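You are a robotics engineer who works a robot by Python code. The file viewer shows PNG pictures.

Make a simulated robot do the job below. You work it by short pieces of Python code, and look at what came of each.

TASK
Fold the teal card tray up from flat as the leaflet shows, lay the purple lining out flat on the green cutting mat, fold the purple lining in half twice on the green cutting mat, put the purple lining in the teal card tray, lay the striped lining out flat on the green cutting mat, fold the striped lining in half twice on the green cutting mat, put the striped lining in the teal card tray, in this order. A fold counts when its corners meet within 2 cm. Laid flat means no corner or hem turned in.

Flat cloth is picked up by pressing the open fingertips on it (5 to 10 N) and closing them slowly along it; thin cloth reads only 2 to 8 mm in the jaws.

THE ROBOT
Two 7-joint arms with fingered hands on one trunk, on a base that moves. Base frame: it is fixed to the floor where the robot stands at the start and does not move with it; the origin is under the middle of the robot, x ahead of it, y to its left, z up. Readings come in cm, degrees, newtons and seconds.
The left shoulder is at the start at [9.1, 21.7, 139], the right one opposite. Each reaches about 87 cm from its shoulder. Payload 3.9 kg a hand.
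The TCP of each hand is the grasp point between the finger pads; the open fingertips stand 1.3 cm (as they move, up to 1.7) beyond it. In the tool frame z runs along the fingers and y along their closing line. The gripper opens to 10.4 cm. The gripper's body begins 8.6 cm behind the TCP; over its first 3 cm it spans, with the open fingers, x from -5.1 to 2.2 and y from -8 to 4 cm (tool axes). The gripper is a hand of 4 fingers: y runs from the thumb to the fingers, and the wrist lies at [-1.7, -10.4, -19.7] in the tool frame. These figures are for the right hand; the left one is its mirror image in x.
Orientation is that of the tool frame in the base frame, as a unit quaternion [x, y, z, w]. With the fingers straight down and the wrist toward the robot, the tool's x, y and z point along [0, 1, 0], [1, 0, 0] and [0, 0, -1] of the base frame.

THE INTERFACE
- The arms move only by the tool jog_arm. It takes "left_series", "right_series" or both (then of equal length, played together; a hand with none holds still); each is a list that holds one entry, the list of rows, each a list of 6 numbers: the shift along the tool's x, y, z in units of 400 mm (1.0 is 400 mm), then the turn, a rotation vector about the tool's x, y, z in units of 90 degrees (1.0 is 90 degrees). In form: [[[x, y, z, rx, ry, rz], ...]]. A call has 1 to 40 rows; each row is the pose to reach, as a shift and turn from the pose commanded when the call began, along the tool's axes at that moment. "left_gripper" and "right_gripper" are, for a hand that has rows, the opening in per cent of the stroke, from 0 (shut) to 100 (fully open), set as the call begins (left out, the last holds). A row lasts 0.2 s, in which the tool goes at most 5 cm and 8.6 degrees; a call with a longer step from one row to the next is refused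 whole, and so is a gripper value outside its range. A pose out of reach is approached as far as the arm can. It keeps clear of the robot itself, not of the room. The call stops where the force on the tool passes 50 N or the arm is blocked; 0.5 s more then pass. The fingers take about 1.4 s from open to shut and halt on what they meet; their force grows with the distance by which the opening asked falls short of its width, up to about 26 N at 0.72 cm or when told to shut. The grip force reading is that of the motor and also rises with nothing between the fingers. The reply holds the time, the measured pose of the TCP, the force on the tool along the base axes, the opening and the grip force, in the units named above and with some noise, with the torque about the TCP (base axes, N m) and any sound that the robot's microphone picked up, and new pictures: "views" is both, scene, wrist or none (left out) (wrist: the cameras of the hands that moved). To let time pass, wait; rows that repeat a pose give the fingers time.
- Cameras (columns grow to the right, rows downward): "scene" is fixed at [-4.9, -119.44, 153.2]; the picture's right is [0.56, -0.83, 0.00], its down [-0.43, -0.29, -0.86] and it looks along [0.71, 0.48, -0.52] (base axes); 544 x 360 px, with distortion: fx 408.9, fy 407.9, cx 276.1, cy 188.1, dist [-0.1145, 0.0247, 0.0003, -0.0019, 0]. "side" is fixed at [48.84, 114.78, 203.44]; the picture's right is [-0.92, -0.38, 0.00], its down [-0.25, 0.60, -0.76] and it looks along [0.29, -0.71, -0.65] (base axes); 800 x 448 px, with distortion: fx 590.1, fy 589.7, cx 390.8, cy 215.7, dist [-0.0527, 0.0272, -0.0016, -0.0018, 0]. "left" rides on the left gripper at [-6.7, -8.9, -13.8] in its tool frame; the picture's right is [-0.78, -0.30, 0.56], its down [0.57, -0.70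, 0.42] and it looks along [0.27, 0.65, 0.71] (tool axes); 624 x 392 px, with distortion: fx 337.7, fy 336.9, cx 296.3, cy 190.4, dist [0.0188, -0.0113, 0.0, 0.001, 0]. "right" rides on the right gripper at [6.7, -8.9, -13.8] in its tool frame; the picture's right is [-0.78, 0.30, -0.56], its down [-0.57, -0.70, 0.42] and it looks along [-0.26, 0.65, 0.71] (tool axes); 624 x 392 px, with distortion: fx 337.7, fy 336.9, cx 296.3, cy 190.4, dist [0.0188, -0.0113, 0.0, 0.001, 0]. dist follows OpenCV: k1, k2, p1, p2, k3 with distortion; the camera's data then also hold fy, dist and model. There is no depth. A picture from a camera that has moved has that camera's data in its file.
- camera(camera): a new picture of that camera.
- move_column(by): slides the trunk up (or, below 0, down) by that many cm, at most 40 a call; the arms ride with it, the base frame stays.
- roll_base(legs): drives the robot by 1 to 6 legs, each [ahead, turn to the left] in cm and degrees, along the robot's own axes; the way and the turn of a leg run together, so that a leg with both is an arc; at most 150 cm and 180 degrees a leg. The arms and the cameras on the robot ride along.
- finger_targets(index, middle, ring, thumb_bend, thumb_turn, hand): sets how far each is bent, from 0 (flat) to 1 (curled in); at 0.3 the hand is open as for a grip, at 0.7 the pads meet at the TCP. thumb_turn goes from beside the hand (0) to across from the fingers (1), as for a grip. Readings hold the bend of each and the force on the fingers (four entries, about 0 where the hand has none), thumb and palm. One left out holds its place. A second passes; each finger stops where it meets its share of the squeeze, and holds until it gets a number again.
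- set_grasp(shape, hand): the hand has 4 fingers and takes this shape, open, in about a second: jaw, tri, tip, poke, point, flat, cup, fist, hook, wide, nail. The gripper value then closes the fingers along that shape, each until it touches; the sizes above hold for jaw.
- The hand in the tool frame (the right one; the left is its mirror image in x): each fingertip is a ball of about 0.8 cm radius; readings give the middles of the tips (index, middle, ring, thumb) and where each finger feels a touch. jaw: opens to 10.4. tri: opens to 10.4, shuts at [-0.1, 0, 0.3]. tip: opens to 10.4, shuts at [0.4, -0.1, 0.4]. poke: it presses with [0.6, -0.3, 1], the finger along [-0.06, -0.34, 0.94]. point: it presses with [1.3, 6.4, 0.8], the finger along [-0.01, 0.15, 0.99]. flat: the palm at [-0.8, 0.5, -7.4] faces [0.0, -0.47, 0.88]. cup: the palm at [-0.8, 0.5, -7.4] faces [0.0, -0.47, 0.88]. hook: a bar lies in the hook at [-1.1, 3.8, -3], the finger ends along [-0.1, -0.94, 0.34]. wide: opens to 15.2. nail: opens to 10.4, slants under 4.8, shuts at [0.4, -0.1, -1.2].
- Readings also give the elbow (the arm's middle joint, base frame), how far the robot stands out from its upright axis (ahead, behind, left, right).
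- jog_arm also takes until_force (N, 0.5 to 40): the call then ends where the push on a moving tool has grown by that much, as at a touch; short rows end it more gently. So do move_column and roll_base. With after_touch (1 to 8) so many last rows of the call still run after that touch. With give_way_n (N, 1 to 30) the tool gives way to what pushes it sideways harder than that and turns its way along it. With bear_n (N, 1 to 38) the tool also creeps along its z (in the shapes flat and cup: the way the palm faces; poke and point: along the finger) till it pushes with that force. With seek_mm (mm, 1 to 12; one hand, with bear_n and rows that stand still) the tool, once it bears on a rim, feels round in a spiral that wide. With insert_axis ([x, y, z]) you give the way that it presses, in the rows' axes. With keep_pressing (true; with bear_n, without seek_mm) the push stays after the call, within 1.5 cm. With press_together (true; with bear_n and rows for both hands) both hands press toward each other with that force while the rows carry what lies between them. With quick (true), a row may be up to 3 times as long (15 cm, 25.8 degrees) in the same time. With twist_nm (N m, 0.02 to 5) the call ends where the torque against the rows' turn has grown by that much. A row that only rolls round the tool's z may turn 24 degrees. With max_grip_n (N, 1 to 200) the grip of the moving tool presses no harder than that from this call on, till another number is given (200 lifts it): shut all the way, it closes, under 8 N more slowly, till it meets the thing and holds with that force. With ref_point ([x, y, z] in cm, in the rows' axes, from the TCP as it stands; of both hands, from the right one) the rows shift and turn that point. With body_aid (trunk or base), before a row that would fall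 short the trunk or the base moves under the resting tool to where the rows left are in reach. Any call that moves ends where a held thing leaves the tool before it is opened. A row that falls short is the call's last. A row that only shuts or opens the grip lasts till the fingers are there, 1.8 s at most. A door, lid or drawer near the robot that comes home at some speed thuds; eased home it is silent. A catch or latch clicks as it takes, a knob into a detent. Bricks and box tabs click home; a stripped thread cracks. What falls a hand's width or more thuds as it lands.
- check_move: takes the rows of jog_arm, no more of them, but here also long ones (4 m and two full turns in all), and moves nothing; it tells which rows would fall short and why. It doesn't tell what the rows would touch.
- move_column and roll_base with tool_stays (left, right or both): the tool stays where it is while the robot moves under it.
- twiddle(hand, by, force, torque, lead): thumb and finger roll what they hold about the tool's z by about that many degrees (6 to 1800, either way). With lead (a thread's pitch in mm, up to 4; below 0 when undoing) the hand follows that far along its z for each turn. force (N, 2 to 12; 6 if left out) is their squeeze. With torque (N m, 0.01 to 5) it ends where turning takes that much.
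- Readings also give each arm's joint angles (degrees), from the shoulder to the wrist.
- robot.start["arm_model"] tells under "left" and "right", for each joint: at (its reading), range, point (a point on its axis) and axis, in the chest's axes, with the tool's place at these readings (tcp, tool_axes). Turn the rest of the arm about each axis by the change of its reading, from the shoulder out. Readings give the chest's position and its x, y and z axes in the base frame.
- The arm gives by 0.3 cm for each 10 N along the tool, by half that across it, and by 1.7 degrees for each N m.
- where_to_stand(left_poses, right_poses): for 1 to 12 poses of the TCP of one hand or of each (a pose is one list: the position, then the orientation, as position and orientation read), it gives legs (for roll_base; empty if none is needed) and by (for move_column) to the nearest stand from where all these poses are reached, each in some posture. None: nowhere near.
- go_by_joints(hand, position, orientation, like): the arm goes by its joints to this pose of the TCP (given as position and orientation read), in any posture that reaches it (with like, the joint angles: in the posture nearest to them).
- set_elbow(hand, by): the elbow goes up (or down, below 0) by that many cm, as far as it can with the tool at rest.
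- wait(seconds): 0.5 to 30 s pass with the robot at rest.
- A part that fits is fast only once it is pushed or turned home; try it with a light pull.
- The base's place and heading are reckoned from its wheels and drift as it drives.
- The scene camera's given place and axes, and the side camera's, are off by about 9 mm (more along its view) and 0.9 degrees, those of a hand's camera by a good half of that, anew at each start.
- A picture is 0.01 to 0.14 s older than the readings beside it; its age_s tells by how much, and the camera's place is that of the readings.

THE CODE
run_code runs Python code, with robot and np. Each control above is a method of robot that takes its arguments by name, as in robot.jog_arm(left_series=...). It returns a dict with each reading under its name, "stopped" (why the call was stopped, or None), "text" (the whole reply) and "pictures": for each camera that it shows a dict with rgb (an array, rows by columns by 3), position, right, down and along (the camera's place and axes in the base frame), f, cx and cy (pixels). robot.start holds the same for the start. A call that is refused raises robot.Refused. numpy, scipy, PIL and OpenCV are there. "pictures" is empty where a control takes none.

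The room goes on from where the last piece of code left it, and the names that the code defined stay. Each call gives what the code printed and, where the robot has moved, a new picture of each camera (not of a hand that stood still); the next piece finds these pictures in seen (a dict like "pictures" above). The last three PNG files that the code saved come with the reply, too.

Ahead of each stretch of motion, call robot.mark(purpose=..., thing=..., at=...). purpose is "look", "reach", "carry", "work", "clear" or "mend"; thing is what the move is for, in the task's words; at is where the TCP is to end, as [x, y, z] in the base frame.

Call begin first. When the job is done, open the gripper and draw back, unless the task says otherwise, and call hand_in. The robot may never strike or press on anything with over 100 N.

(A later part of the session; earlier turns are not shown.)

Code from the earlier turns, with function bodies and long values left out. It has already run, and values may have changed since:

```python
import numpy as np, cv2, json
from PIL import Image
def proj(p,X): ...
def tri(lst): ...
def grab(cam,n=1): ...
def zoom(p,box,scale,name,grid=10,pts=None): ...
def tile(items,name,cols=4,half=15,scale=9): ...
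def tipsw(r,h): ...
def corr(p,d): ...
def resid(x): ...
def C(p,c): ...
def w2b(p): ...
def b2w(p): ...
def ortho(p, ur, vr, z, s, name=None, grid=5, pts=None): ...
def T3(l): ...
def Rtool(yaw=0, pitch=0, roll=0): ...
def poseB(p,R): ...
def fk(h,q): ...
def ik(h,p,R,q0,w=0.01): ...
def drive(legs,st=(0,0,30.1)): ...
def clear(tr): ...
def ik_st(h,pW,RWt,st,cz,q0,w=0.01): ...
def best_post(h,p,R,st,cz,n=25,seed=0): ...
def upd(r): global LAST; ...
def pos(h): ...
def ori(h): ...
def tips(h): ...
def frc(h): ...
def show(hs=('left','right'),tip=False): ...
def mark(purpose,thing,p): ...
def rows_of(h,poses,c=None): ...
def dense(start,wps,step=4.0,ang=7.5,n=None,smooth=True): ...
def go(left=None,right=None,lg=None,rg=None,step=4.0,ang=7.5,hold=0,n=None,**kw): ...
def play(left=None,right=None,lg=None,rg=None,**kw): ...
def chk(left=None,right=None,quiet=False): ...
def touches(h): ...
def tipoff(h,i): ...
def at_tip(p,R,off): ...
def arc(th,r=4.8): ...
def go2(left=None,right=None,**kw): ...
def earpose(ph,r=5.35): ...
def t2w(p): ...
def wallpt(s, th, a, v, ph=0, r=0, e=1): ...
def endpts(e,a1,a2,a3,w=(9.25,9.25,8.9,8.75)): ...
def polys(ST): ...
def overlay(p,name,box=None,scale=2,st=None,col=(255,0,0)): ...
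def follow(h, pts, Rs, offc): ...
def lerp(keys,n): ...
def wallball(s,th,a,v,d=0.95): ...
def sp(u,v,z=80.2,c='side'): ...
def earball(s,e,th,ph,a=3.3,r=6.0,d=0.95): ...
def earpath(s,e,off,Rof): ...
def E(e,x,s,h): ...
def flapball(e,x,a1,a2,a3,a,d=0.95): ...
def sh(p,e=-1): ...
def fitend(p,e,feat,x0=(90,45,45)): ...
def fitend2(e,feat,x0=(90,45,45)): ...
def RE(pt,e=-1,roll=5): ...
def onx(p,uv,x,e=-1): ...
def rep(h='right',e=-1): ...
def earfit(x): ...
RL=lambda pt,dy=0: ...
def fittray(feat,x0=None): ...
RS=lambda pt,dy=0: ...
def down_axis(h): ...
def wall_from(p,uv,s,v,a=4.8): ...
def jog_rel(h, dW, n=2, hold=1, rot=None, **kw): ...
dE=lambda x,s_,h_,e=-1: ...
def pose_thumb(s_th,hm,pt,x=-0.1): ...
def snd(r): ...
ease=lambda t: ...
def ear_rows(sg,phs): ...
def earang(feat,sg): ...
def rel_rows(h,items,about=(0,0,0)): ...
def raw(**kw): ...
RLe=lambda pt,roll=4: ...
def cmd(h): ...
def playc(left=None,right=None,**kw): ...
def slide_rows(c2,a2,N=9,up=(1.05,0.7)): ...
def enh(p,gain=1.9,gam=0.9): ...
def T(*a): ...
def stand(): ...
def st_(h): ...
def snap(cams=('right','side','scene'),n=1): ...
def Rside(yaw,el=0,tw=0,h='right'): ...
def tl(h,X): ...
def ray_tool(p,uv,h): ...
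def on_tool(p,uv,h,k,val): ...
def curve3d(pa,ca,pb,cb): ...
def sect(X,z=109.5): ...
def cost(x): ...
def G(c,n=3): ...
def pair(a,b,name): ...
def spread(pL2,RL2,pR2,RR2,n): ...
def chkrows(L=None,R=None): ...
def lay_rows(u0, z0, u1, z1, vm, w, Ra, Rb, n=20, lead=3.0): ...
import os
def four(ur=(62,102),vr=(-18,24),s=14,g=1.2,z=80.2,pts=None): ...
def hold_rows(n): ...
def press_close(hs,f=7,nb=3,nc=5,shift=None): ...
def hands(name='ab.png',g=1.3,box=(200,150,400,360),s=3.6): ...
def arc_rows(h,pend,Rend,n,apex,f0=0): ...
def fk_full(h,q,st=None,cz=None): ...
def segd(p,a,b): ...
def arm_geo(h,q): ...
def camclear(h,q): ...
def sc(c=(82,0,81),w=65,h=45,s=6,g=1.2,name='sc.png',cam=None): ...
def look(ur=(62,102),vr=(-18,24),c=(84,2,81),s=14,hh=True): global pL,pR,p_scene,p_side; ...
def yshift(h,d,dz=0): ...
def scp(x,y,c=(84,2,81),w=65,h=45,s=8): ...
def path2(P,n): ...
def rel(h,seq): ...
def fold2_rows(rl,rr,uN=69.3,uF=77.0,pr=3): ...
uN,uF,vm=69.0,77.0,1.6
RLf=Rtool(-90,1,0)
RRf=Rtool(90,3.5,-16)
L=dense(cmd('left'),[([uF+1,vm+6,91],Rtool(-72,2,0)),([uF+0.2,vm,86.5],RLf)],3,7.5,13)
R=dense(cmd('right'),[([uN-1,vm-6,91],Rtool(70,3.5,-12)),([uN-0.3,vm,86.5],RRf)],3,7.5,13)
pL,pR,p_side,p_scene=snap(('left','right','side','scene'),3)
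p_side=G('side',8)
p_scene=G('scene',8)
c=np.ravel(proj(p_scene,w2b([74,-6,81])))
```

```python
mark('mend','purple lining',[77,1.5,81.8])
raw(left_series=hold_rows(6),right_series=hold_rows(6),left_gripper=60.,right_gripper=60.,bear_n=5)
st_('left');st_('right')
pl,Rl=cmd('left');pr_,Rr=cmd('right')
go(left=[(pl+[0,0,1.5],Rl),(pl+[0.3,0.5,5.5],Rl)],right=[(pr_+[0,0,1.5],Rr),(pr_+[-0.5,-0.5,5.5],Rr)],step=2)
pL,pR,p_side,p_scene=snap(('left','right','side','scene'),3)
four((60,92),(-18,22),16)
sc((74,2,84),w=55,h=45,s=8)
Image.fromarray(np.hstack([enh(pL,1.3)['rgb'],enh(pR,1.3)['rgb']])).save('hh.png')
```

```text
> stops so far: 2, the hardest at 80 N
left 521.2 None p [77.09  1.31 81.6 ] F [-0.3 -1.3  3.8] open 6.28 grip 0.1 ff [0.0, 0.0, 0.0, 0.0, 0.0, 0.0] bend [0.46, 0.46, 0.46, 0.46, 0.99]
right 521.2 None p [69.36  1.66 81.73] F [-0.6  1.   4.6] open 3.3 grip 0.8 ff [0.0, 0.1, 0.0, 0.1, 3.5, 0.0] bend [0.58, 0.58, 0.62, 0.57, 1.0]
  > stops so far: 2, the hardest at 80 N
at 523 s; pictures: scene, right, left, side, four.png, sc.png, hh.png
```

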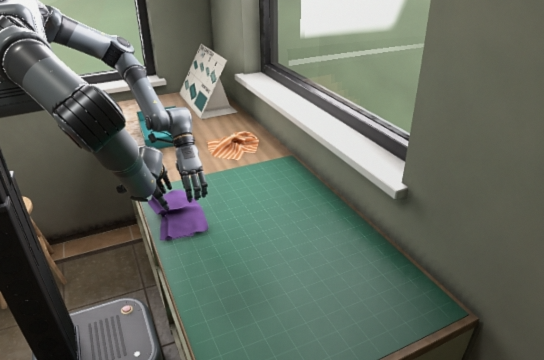

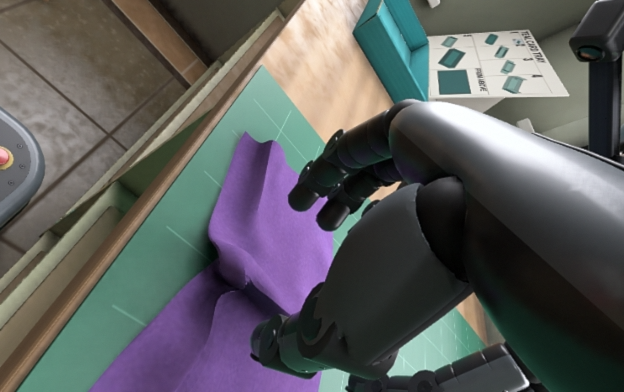

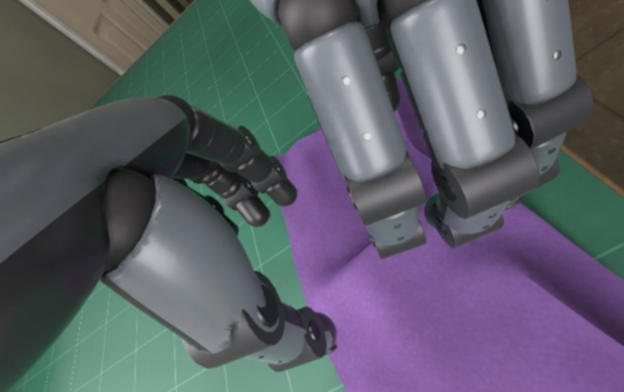

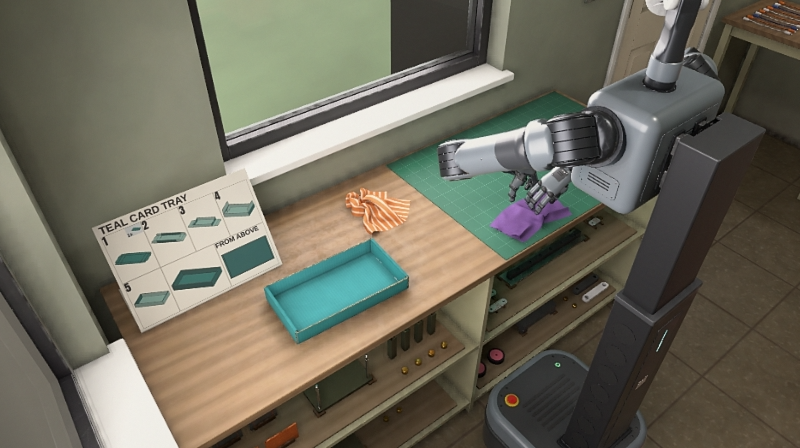

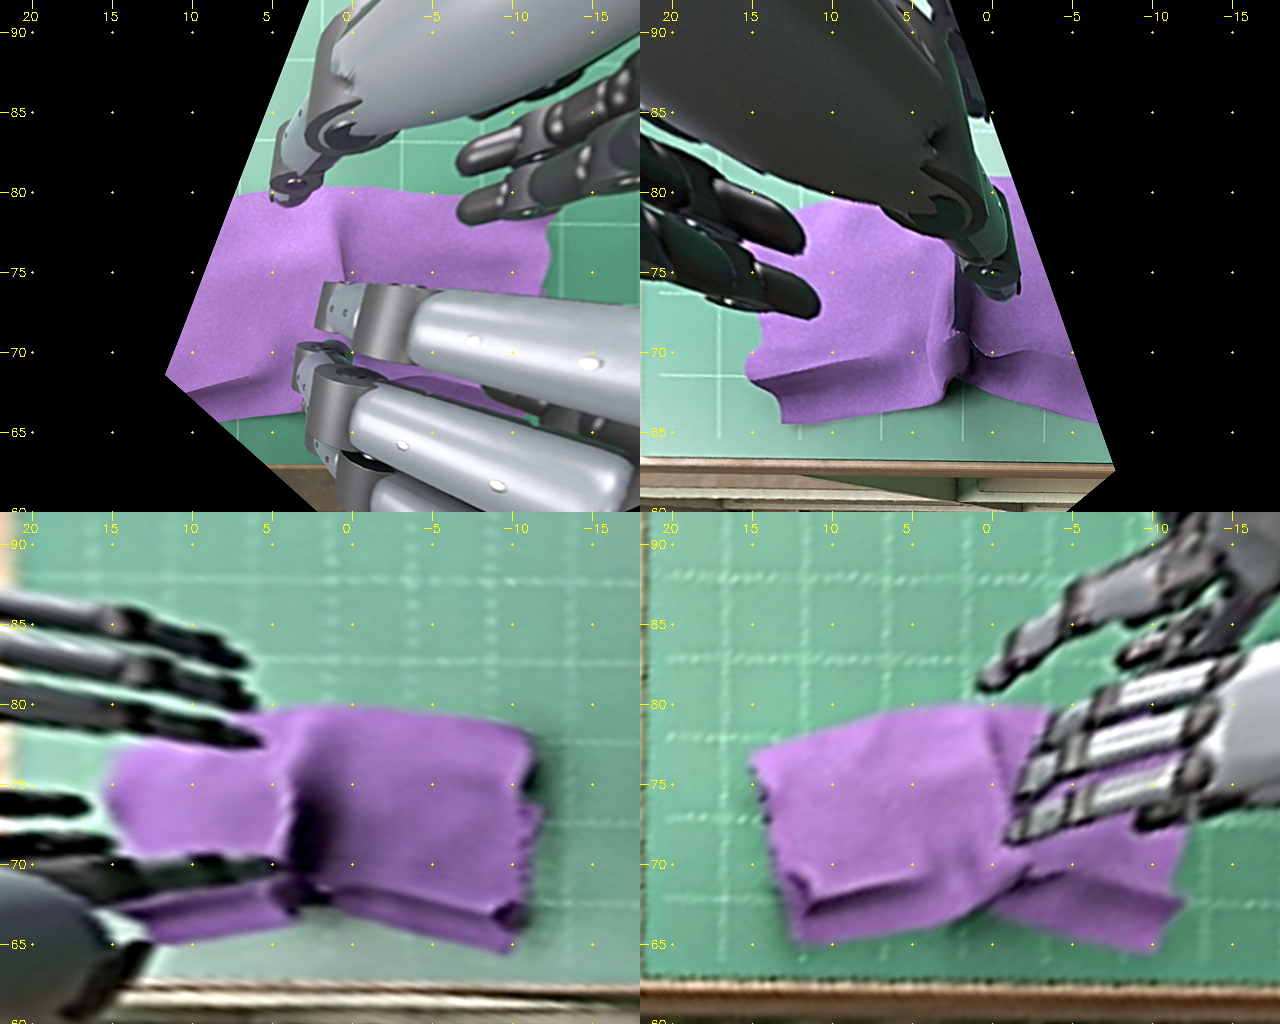

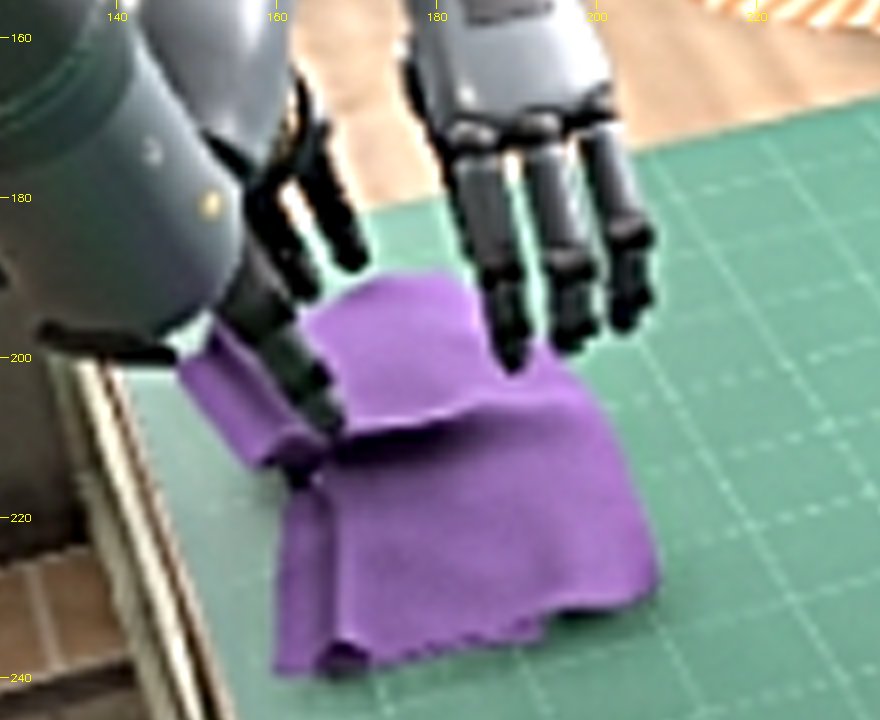

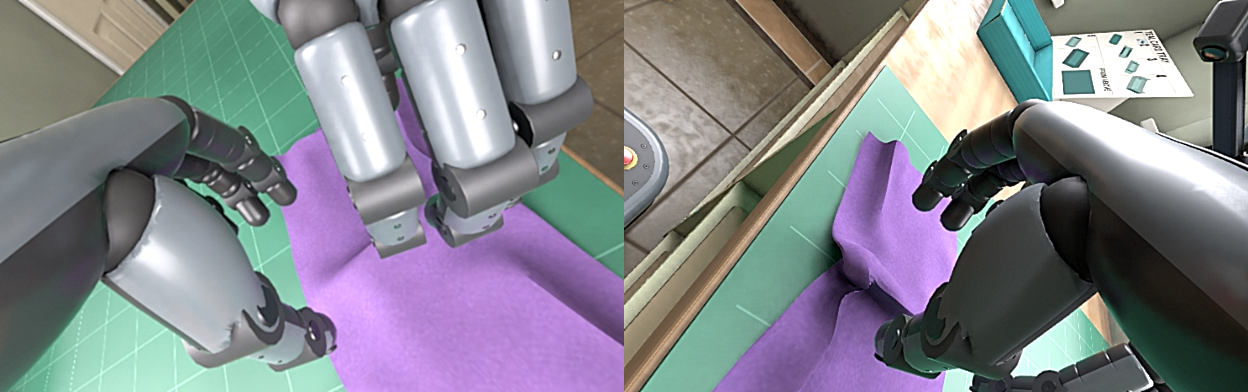

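```python
RL0=Rtool(-1,1,0);RR0=Rtool(1,1,0)
L=dense(cmd('left'),[([76,8,90],Rtool(-65,1,0)),([70,12.5,89.5],Rtool(-18,1,0)),([67,11,86],RL0)],3,7.5,14)
R=dense(cmd('right'),[([68,-5,90],Rtool(65,2,-8)),([66.5,-10,89.5],Rtool(18,1,0)),([66.7,-8.8,86],RR0)],3,7.5,14)
print(len(L),len(R),chkrows(L,R))
mark('mend','purple lining',[67,11,82])
play(L,R,lg=28,rg=28)
st_('left');st_('right')
pL,pR,p_side,p_scene=snap(('left','right','side','scene'),4)
four((60,84),(-16,20),20,z=81.0)
Image.fromarray(np.hstack([enh(pL,1.3)['rgb'],enh(pR,1.3)['rgb']])).save('hh.png')
sc((72,2,82),w=50,h=40,s=9)
```

```text
14 14 True
  > stops so far: 2, the hardest at 80 N
left 526.0 None p [66.76 10.96 85.98] F [ 0.3 -0.2 -0.2] open 2.93 grip 0.1 ff [0.0, 0.0, 0.0, 0.0, 0.1, 0.0] bend [0.59, 0.59, 0.59, 0.59, 1.0]
right 526.0 None p [66.81 -8.67 85.99] F [ 0.4 -0.7  0.3] open 2.93 grip 0.0 ff [0.0, 0.0, 0.0, 0.0, 0.0, 0.0] bend [0.59, 0.59, 0.59, 0.59, 1.0]
at 526 s; pictures: scene, right, left, side, four.png, hh.png, sc.png
```

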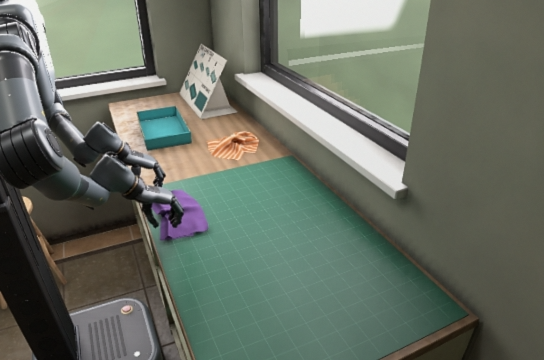

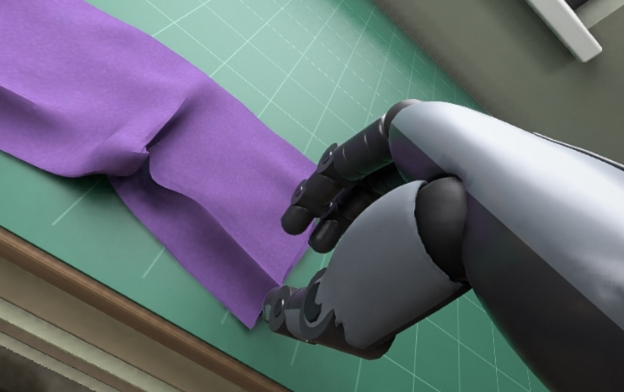

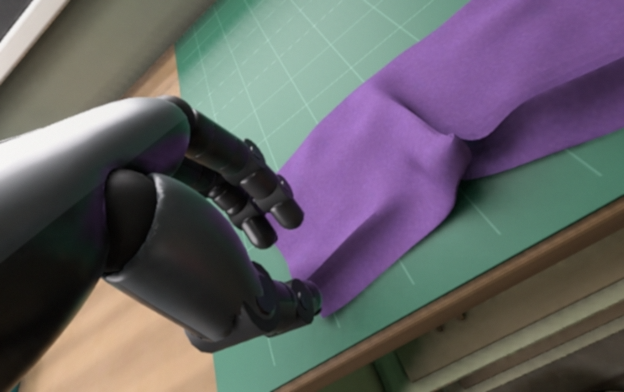

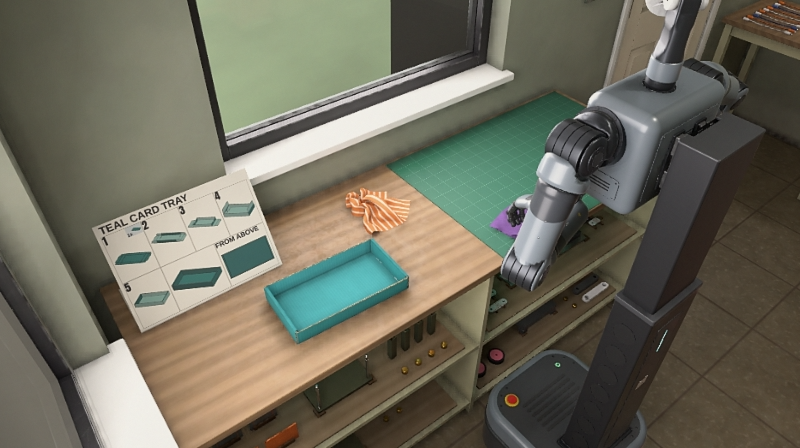

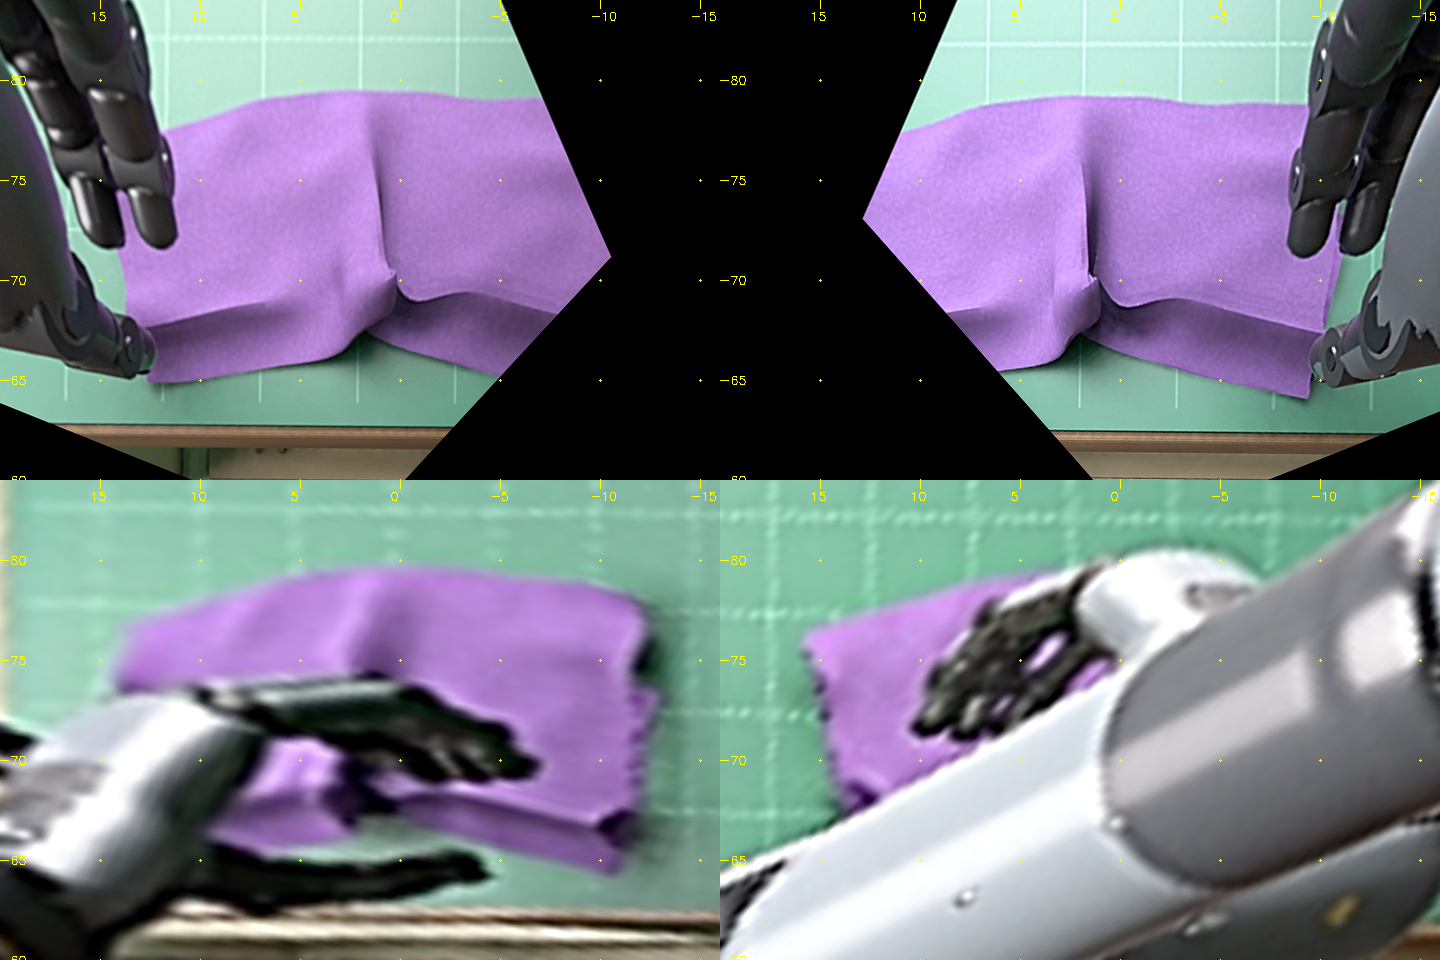

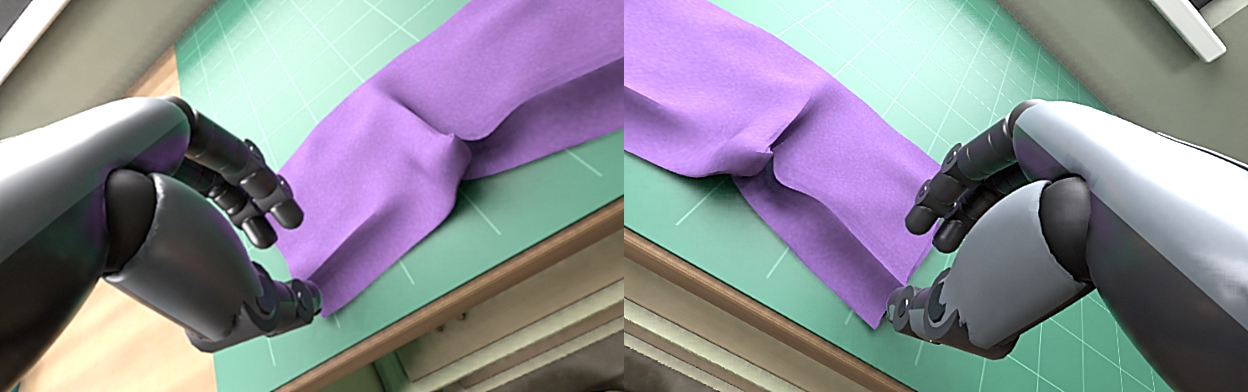

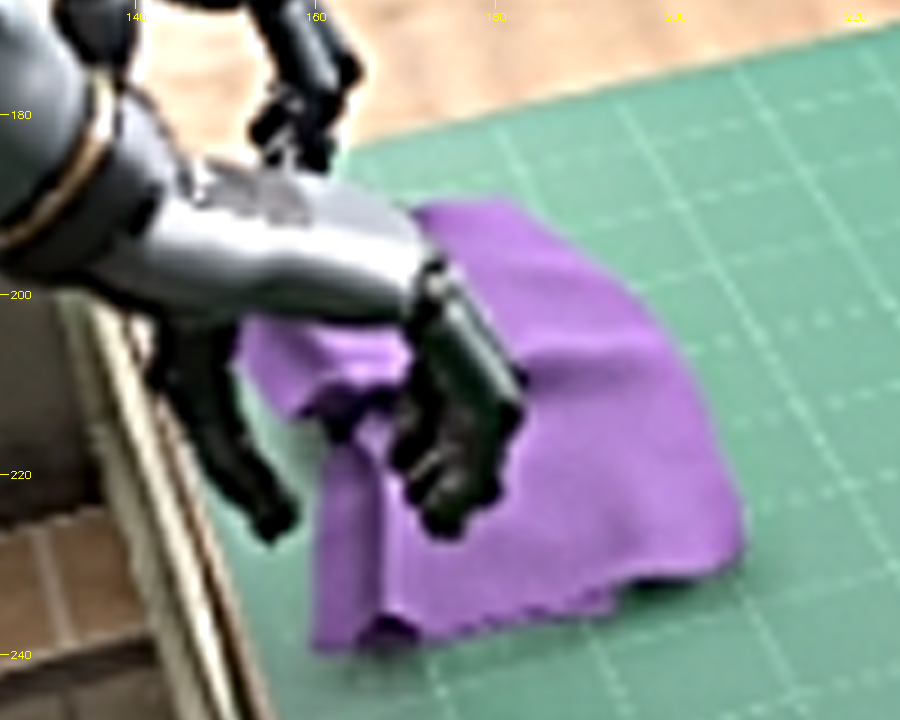

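```python
def scq(x,y,c,w,h,s,p=None):
    p=p or p_scene
    cc=np.ravel(proj(p,w2b(list(c))));return (cc[0]-w+x/s,cc[1]-h+y/s)
q=lambda x,y:scq(x,y,(72,2,82),50,40,9)
print('apexR',T((pR,(282,286)),(p_scene,q(378,618))))
print('nearR',T((pR,(251,328)),(p_scene,q(313,650))))
zoom(enh(pL,1.4),(240,170,440,340),4.4,'a1.png',20);zoom(enh(pR,1.4),(140,170,340,340),4.4,'a2.png',20)
pair('a1.png','a2.png','ab.png');os.remove('a1.png');os.remove('a2.png')
ims=[]
for z in (81.0,81.6,82.2):
    a=ortho(enh(pL,1.2),(62,74),(-10,14),z,30,None,2);b=ortho(enh(pR,1.2),(62,74),(-10,14),z,30,None,2)
    ims.append(np.hstack([a,b]))
Image.fromarray(np.vstack(ims)).save('zz.png')
```

```text
apexR (array([ 66.8, -10.1,  81.3]), array([[-2.1,  5.9],
       [ 1. , -0.9]]))
nearR (array([64.4, -9.7, 80.2]), array([[-0.2,  0.5],
       [ 0.1, -0.1]]))
at 526 s; pictures: ab.png, zz.png
```

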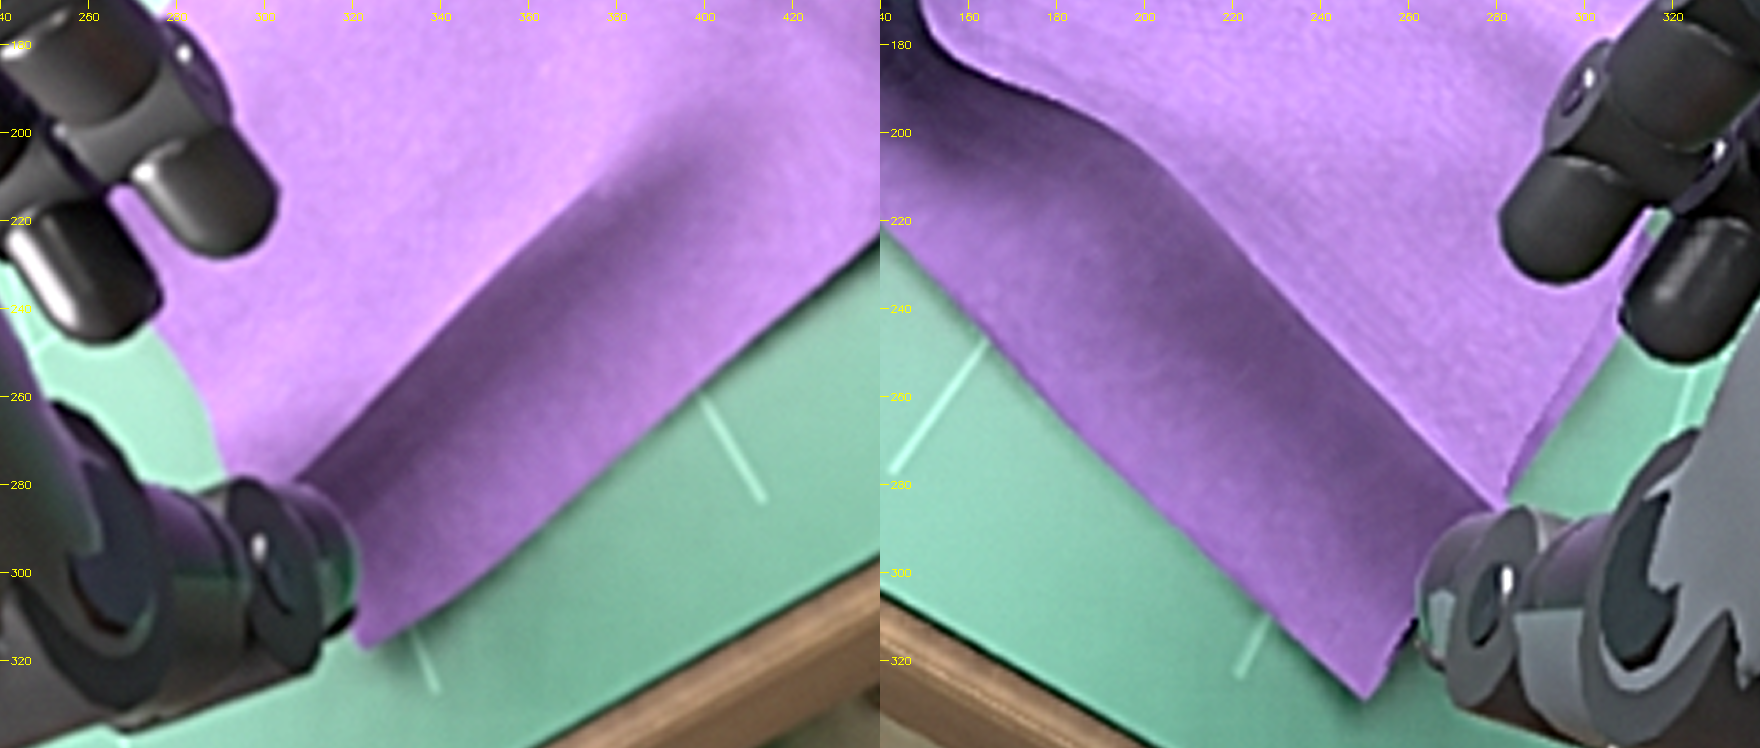

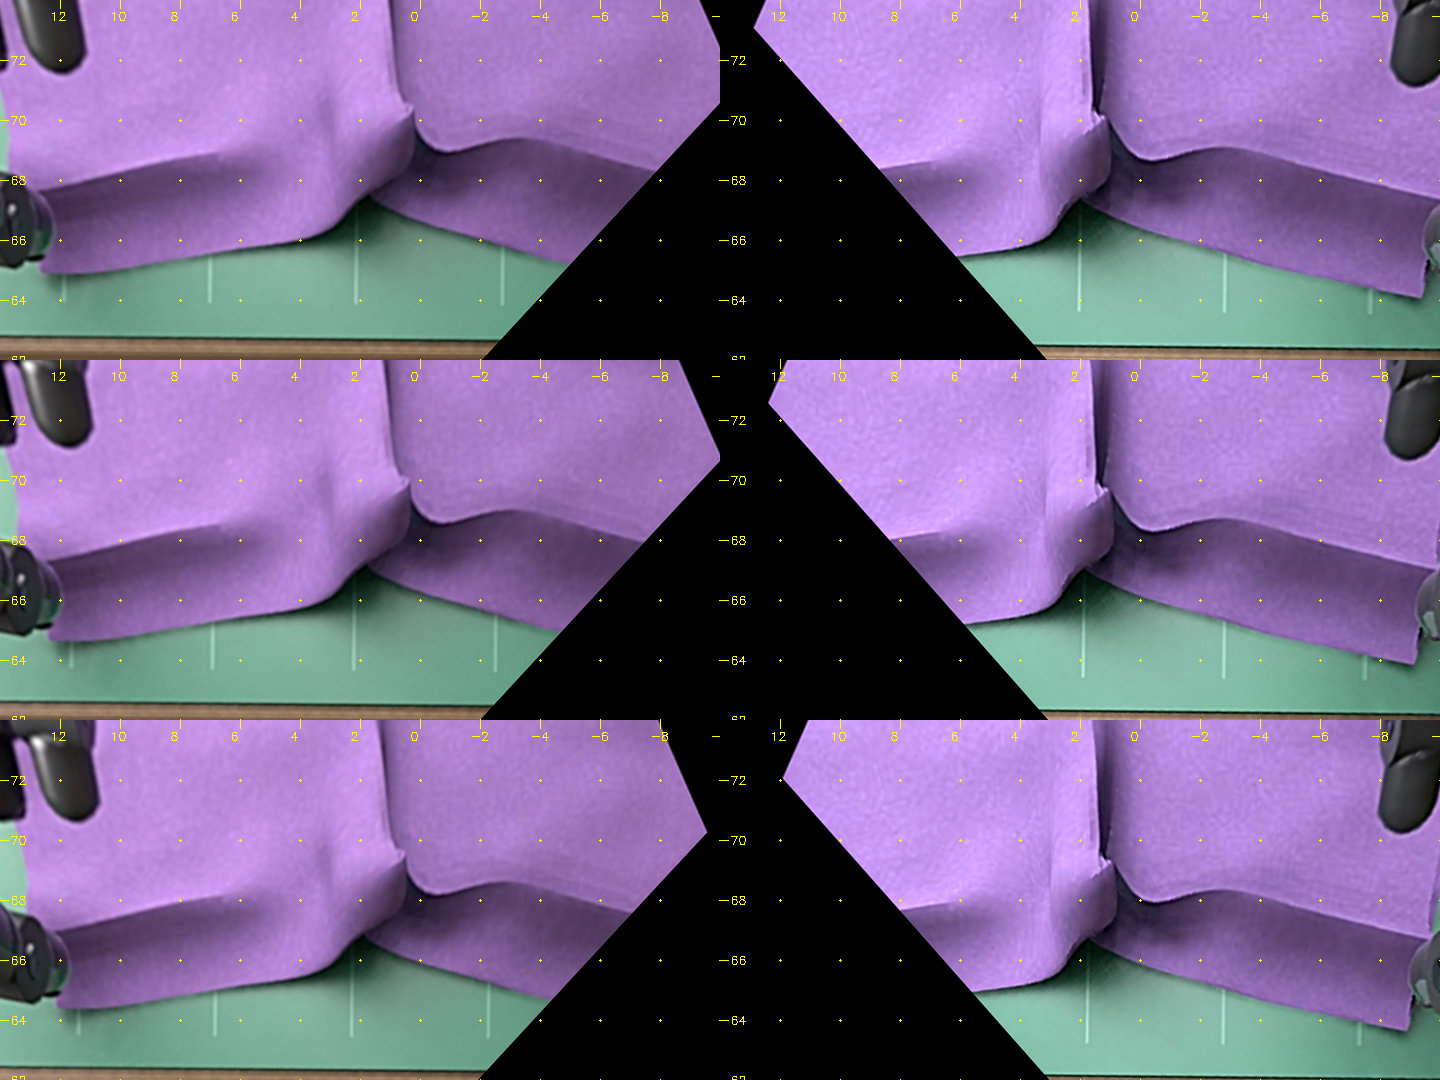

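```python
mark('mend','purple lining',[68,10.6,81.9])
go2(left=[([68.1,10.6,83.2],Rtool(-1,0.5,0)),([68.0,10.6,81.88],Rtool(-1,0.5,0))],right=[([67.8,-8.2,83.2],Rtool(0,0.5,0)),([67.7,-8.2,81.88],Rtool(0,0.5,0))],step=1.2,hold=1)
st_('left');st_('right')
raw(left_series=hold_rows(5),right_series=hold_rows(5),left_gripper=0.,right_gripper=0.)
st_('left');st_('right')
pL,pR,p_side,p_scene=snap(('left','right','side','scene'),3)
Image.fromarray(np.hstack([enh(pL,1.3)['rgb'],enh(pR,1.3)['rgb']])).save('hh.png')
sc((72,2,82),w=50,h=40,s=9)
```

```text
> stops so far: 2, the hardest at 80 N
left 527.4 None p [68.26 10.63 81.87] F [-0.1  0.1  0.6] open 2.93 grip 0.0 ff [0.1, 0.0, 0.0, 0.0, 0.0, 0.0] bend [0.59, 0.59, 0.59, 0.59, 1.0]
right 527.4 None p [67.72 -8.19 81.93] F [-0.4  0.1  0.1] open 2.93 grip 0.1 ff [0.0, 0.1, 0.1, 0.1, 0.0, 0.0] bend [0.59, 0.59, 0.59, 0.59, 1.0]
  > stops so far: 2, the hardest at 80 N
left 529.6 None p [68.18 10.68 81.98] F [-0.   0.4  1.5] open 0.0 grip 25.2 ff [0.1, 0.0, 0.0, 0.0, 0.1, 0.0] bend [0.68, 0.71, 0.72, 0.7, 1.0]
right 529.6 None p [67.78 -8.11 81.9 ] F [ 0.8 -0.6  1.8] open 0.02 grip 25.8 ff [0.1, 0.0, 0.1, 0.1, 0.0, 0.1] bend [0.68, 0.7, 0.72, 0.7, 1.0]
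at 530 s; pictures: scene, right, left, side, hh.png, sc.png
```

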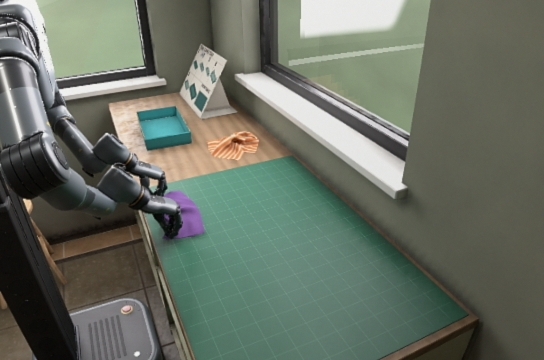

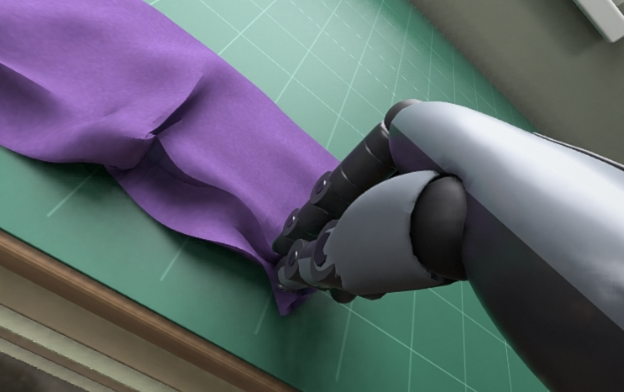

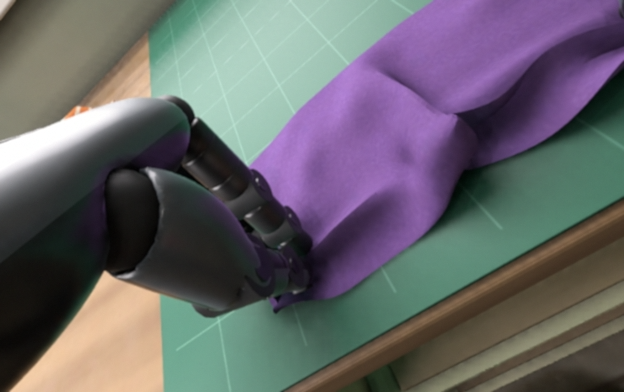

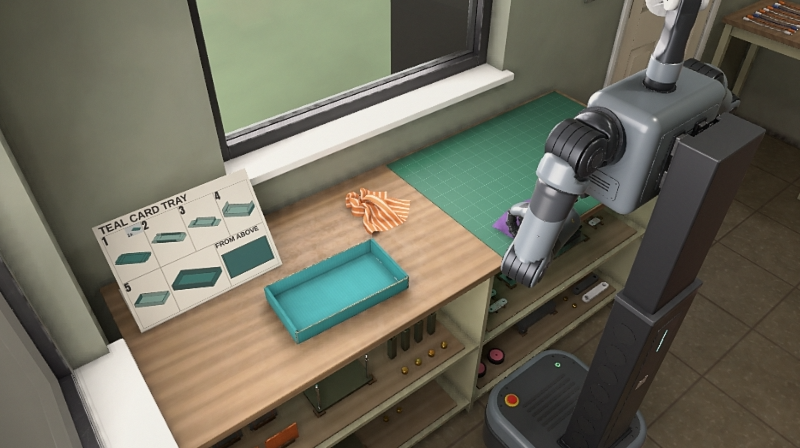

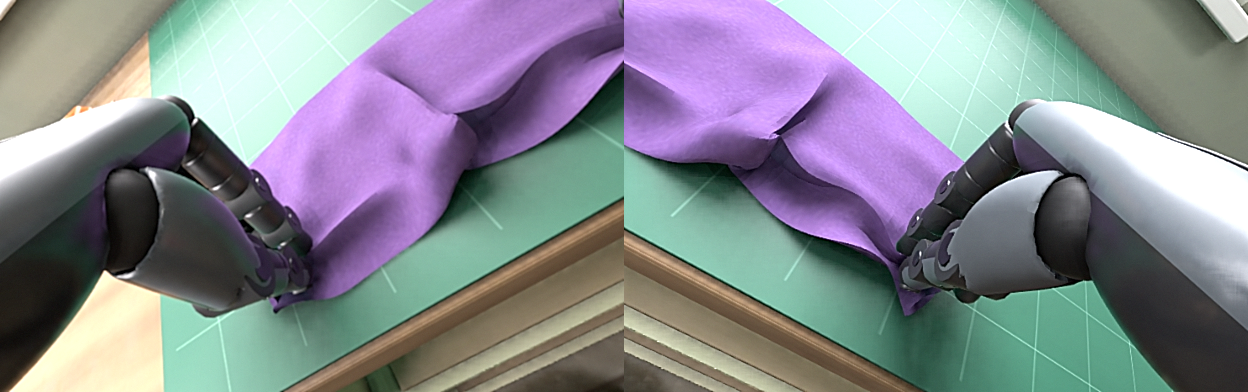

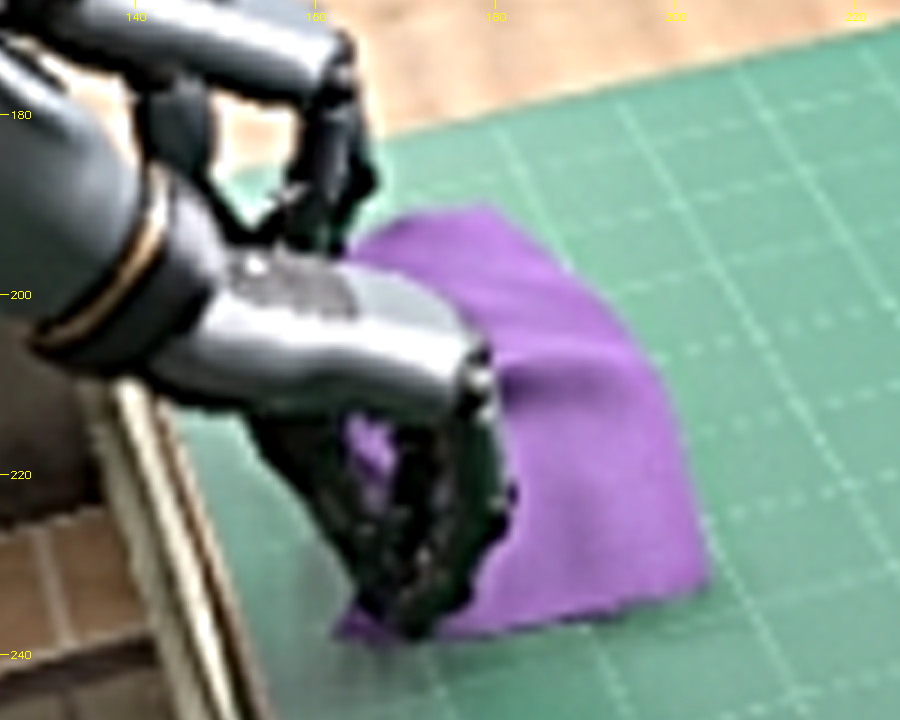

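```python
mark('mend','purple lining',[70,12,86])
go2(left=[([68.4,10.8,83.0],Rtool(-1,0.5,0)),([69.8,12.0,86],Rtool(-3,2,0))],right=[([68,-8.3,83.0],Rtool(0,0.5,0)),([69.6,-9.4,86],Rtool(2,2,0))],step=1.0)
st_('left');st_('right')
pL,pR,p_side,p_scene=snap(('left','right','side','scene'),3)
Image.fromarray(np.hstack([enh(pL,1.3)['rgb'],enh(pR,1.3)['rgb']])).save('hh.png')
sc((72,2,82),w=50,h=40,s=9)
```

```text
> stops so far: 2, the hardest at 80 N
left 531.2 None p [69.8  12.12 86.01] F [-1.  -0.3 -0.2] open 0.0 grip 26.1 ff [0.0, 0.0, 0.0, 0.0, 0.1, 0.0] bend [0.68, 0.71, 0.72, 0.7, 1.0]
right 531.2 None p [69.63 -9.45 86.02] F [ 0.5 -0.3  0.5] open 0.02 grip 26.1 ff [0.1, 0.0, 0.0, 0.0, 0.1, 0.1] bend [0.68, 0.7, 0.72, 0.7, 1.0]
at 531 s; pictures: scene, right, left, side, hh.png, sc.png
```

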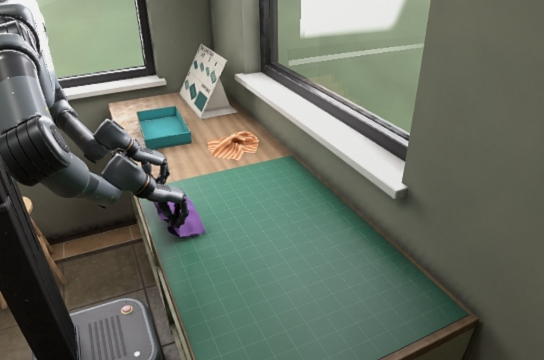

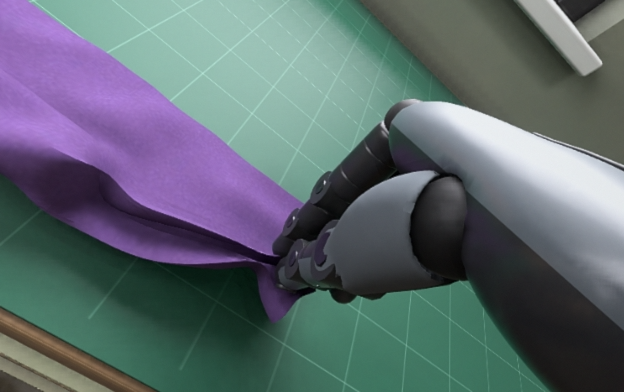

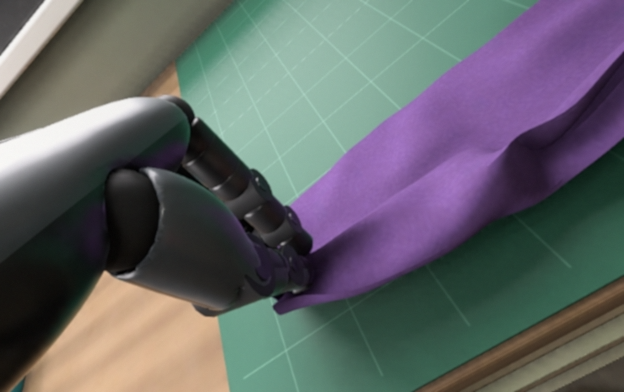

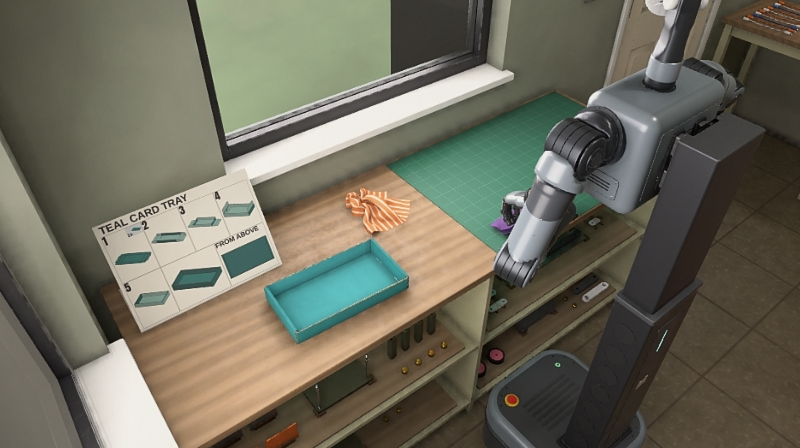

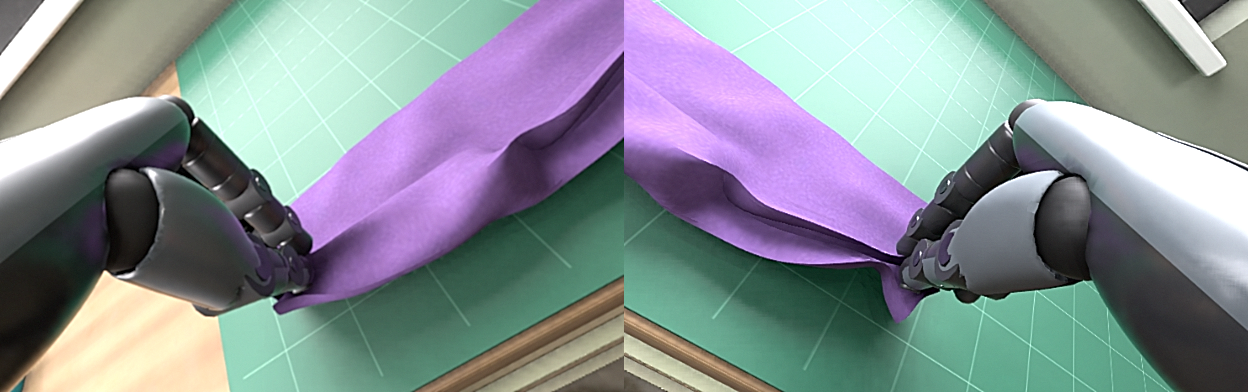

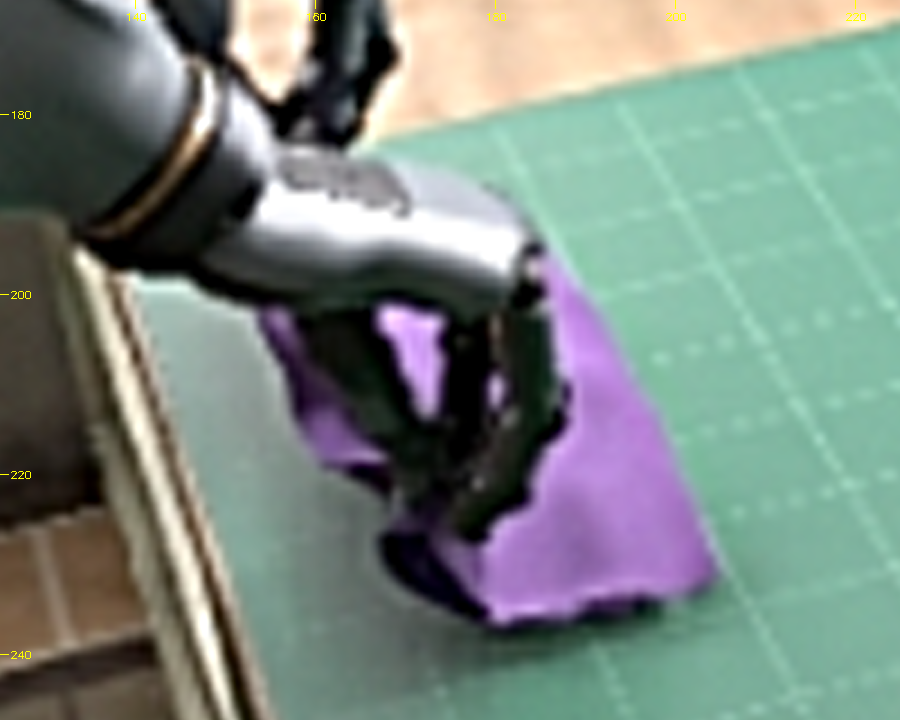

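```python
mark('mend','purple lining',[88,12.8,94])
go2(left=[([73,12.4,90],Rtool(-3,2,0)),([79,12.6,93.5],Rtool(-3,2,0)),([89,12.6,94],Rtool(-3,2,0))],right=[([73,-9.8,90],Rtool(2,2,0)),([79,-10,93.5],Rtool(2,2,0)),([89,-10,94],Rtool(2,2,0))],step=1.6)
st_('left');st_('right')
pL,pR,p_side,p_scene=snap(('left','right','side','scene'),4)
Image.fromarray(np.hstack([enh(pL,1.3)['rgb'],enh(pR,1.3)['rgb']])).save('hh.png')
sc((89,0,87),w=40,h=42,s=10,g=1.7)
sc((89,10,87),w=40,h=35,s=11,name='sd.png',cam=p_side,g=1.5)
```

```text
> stops so far: 2, the hardest at 80 N
left 534.6 None p [89.11 12.5  93.95] F [-0.2  0.3  0.3] open 0.0 grip 25.5 ff [0.0, 0.0, 0.1, 0.1, 0.1, 0.0] bend [0.68, 0.71, 0.72, 0.7, 1.0]
right 534.6 None p [88.85 -9.85 94.  ] F [-0.7  0.9  0.4] open 0.02 grip 26.4 ff [0.0, 0.0, 0.0, 0.0, 0.1, 0.1] bend [0.68, 0.7, 0.72, 0.7, 1.0]
at 535 s; pictures: scene, right, left, side, hh.png, sc.png, sd.png
```

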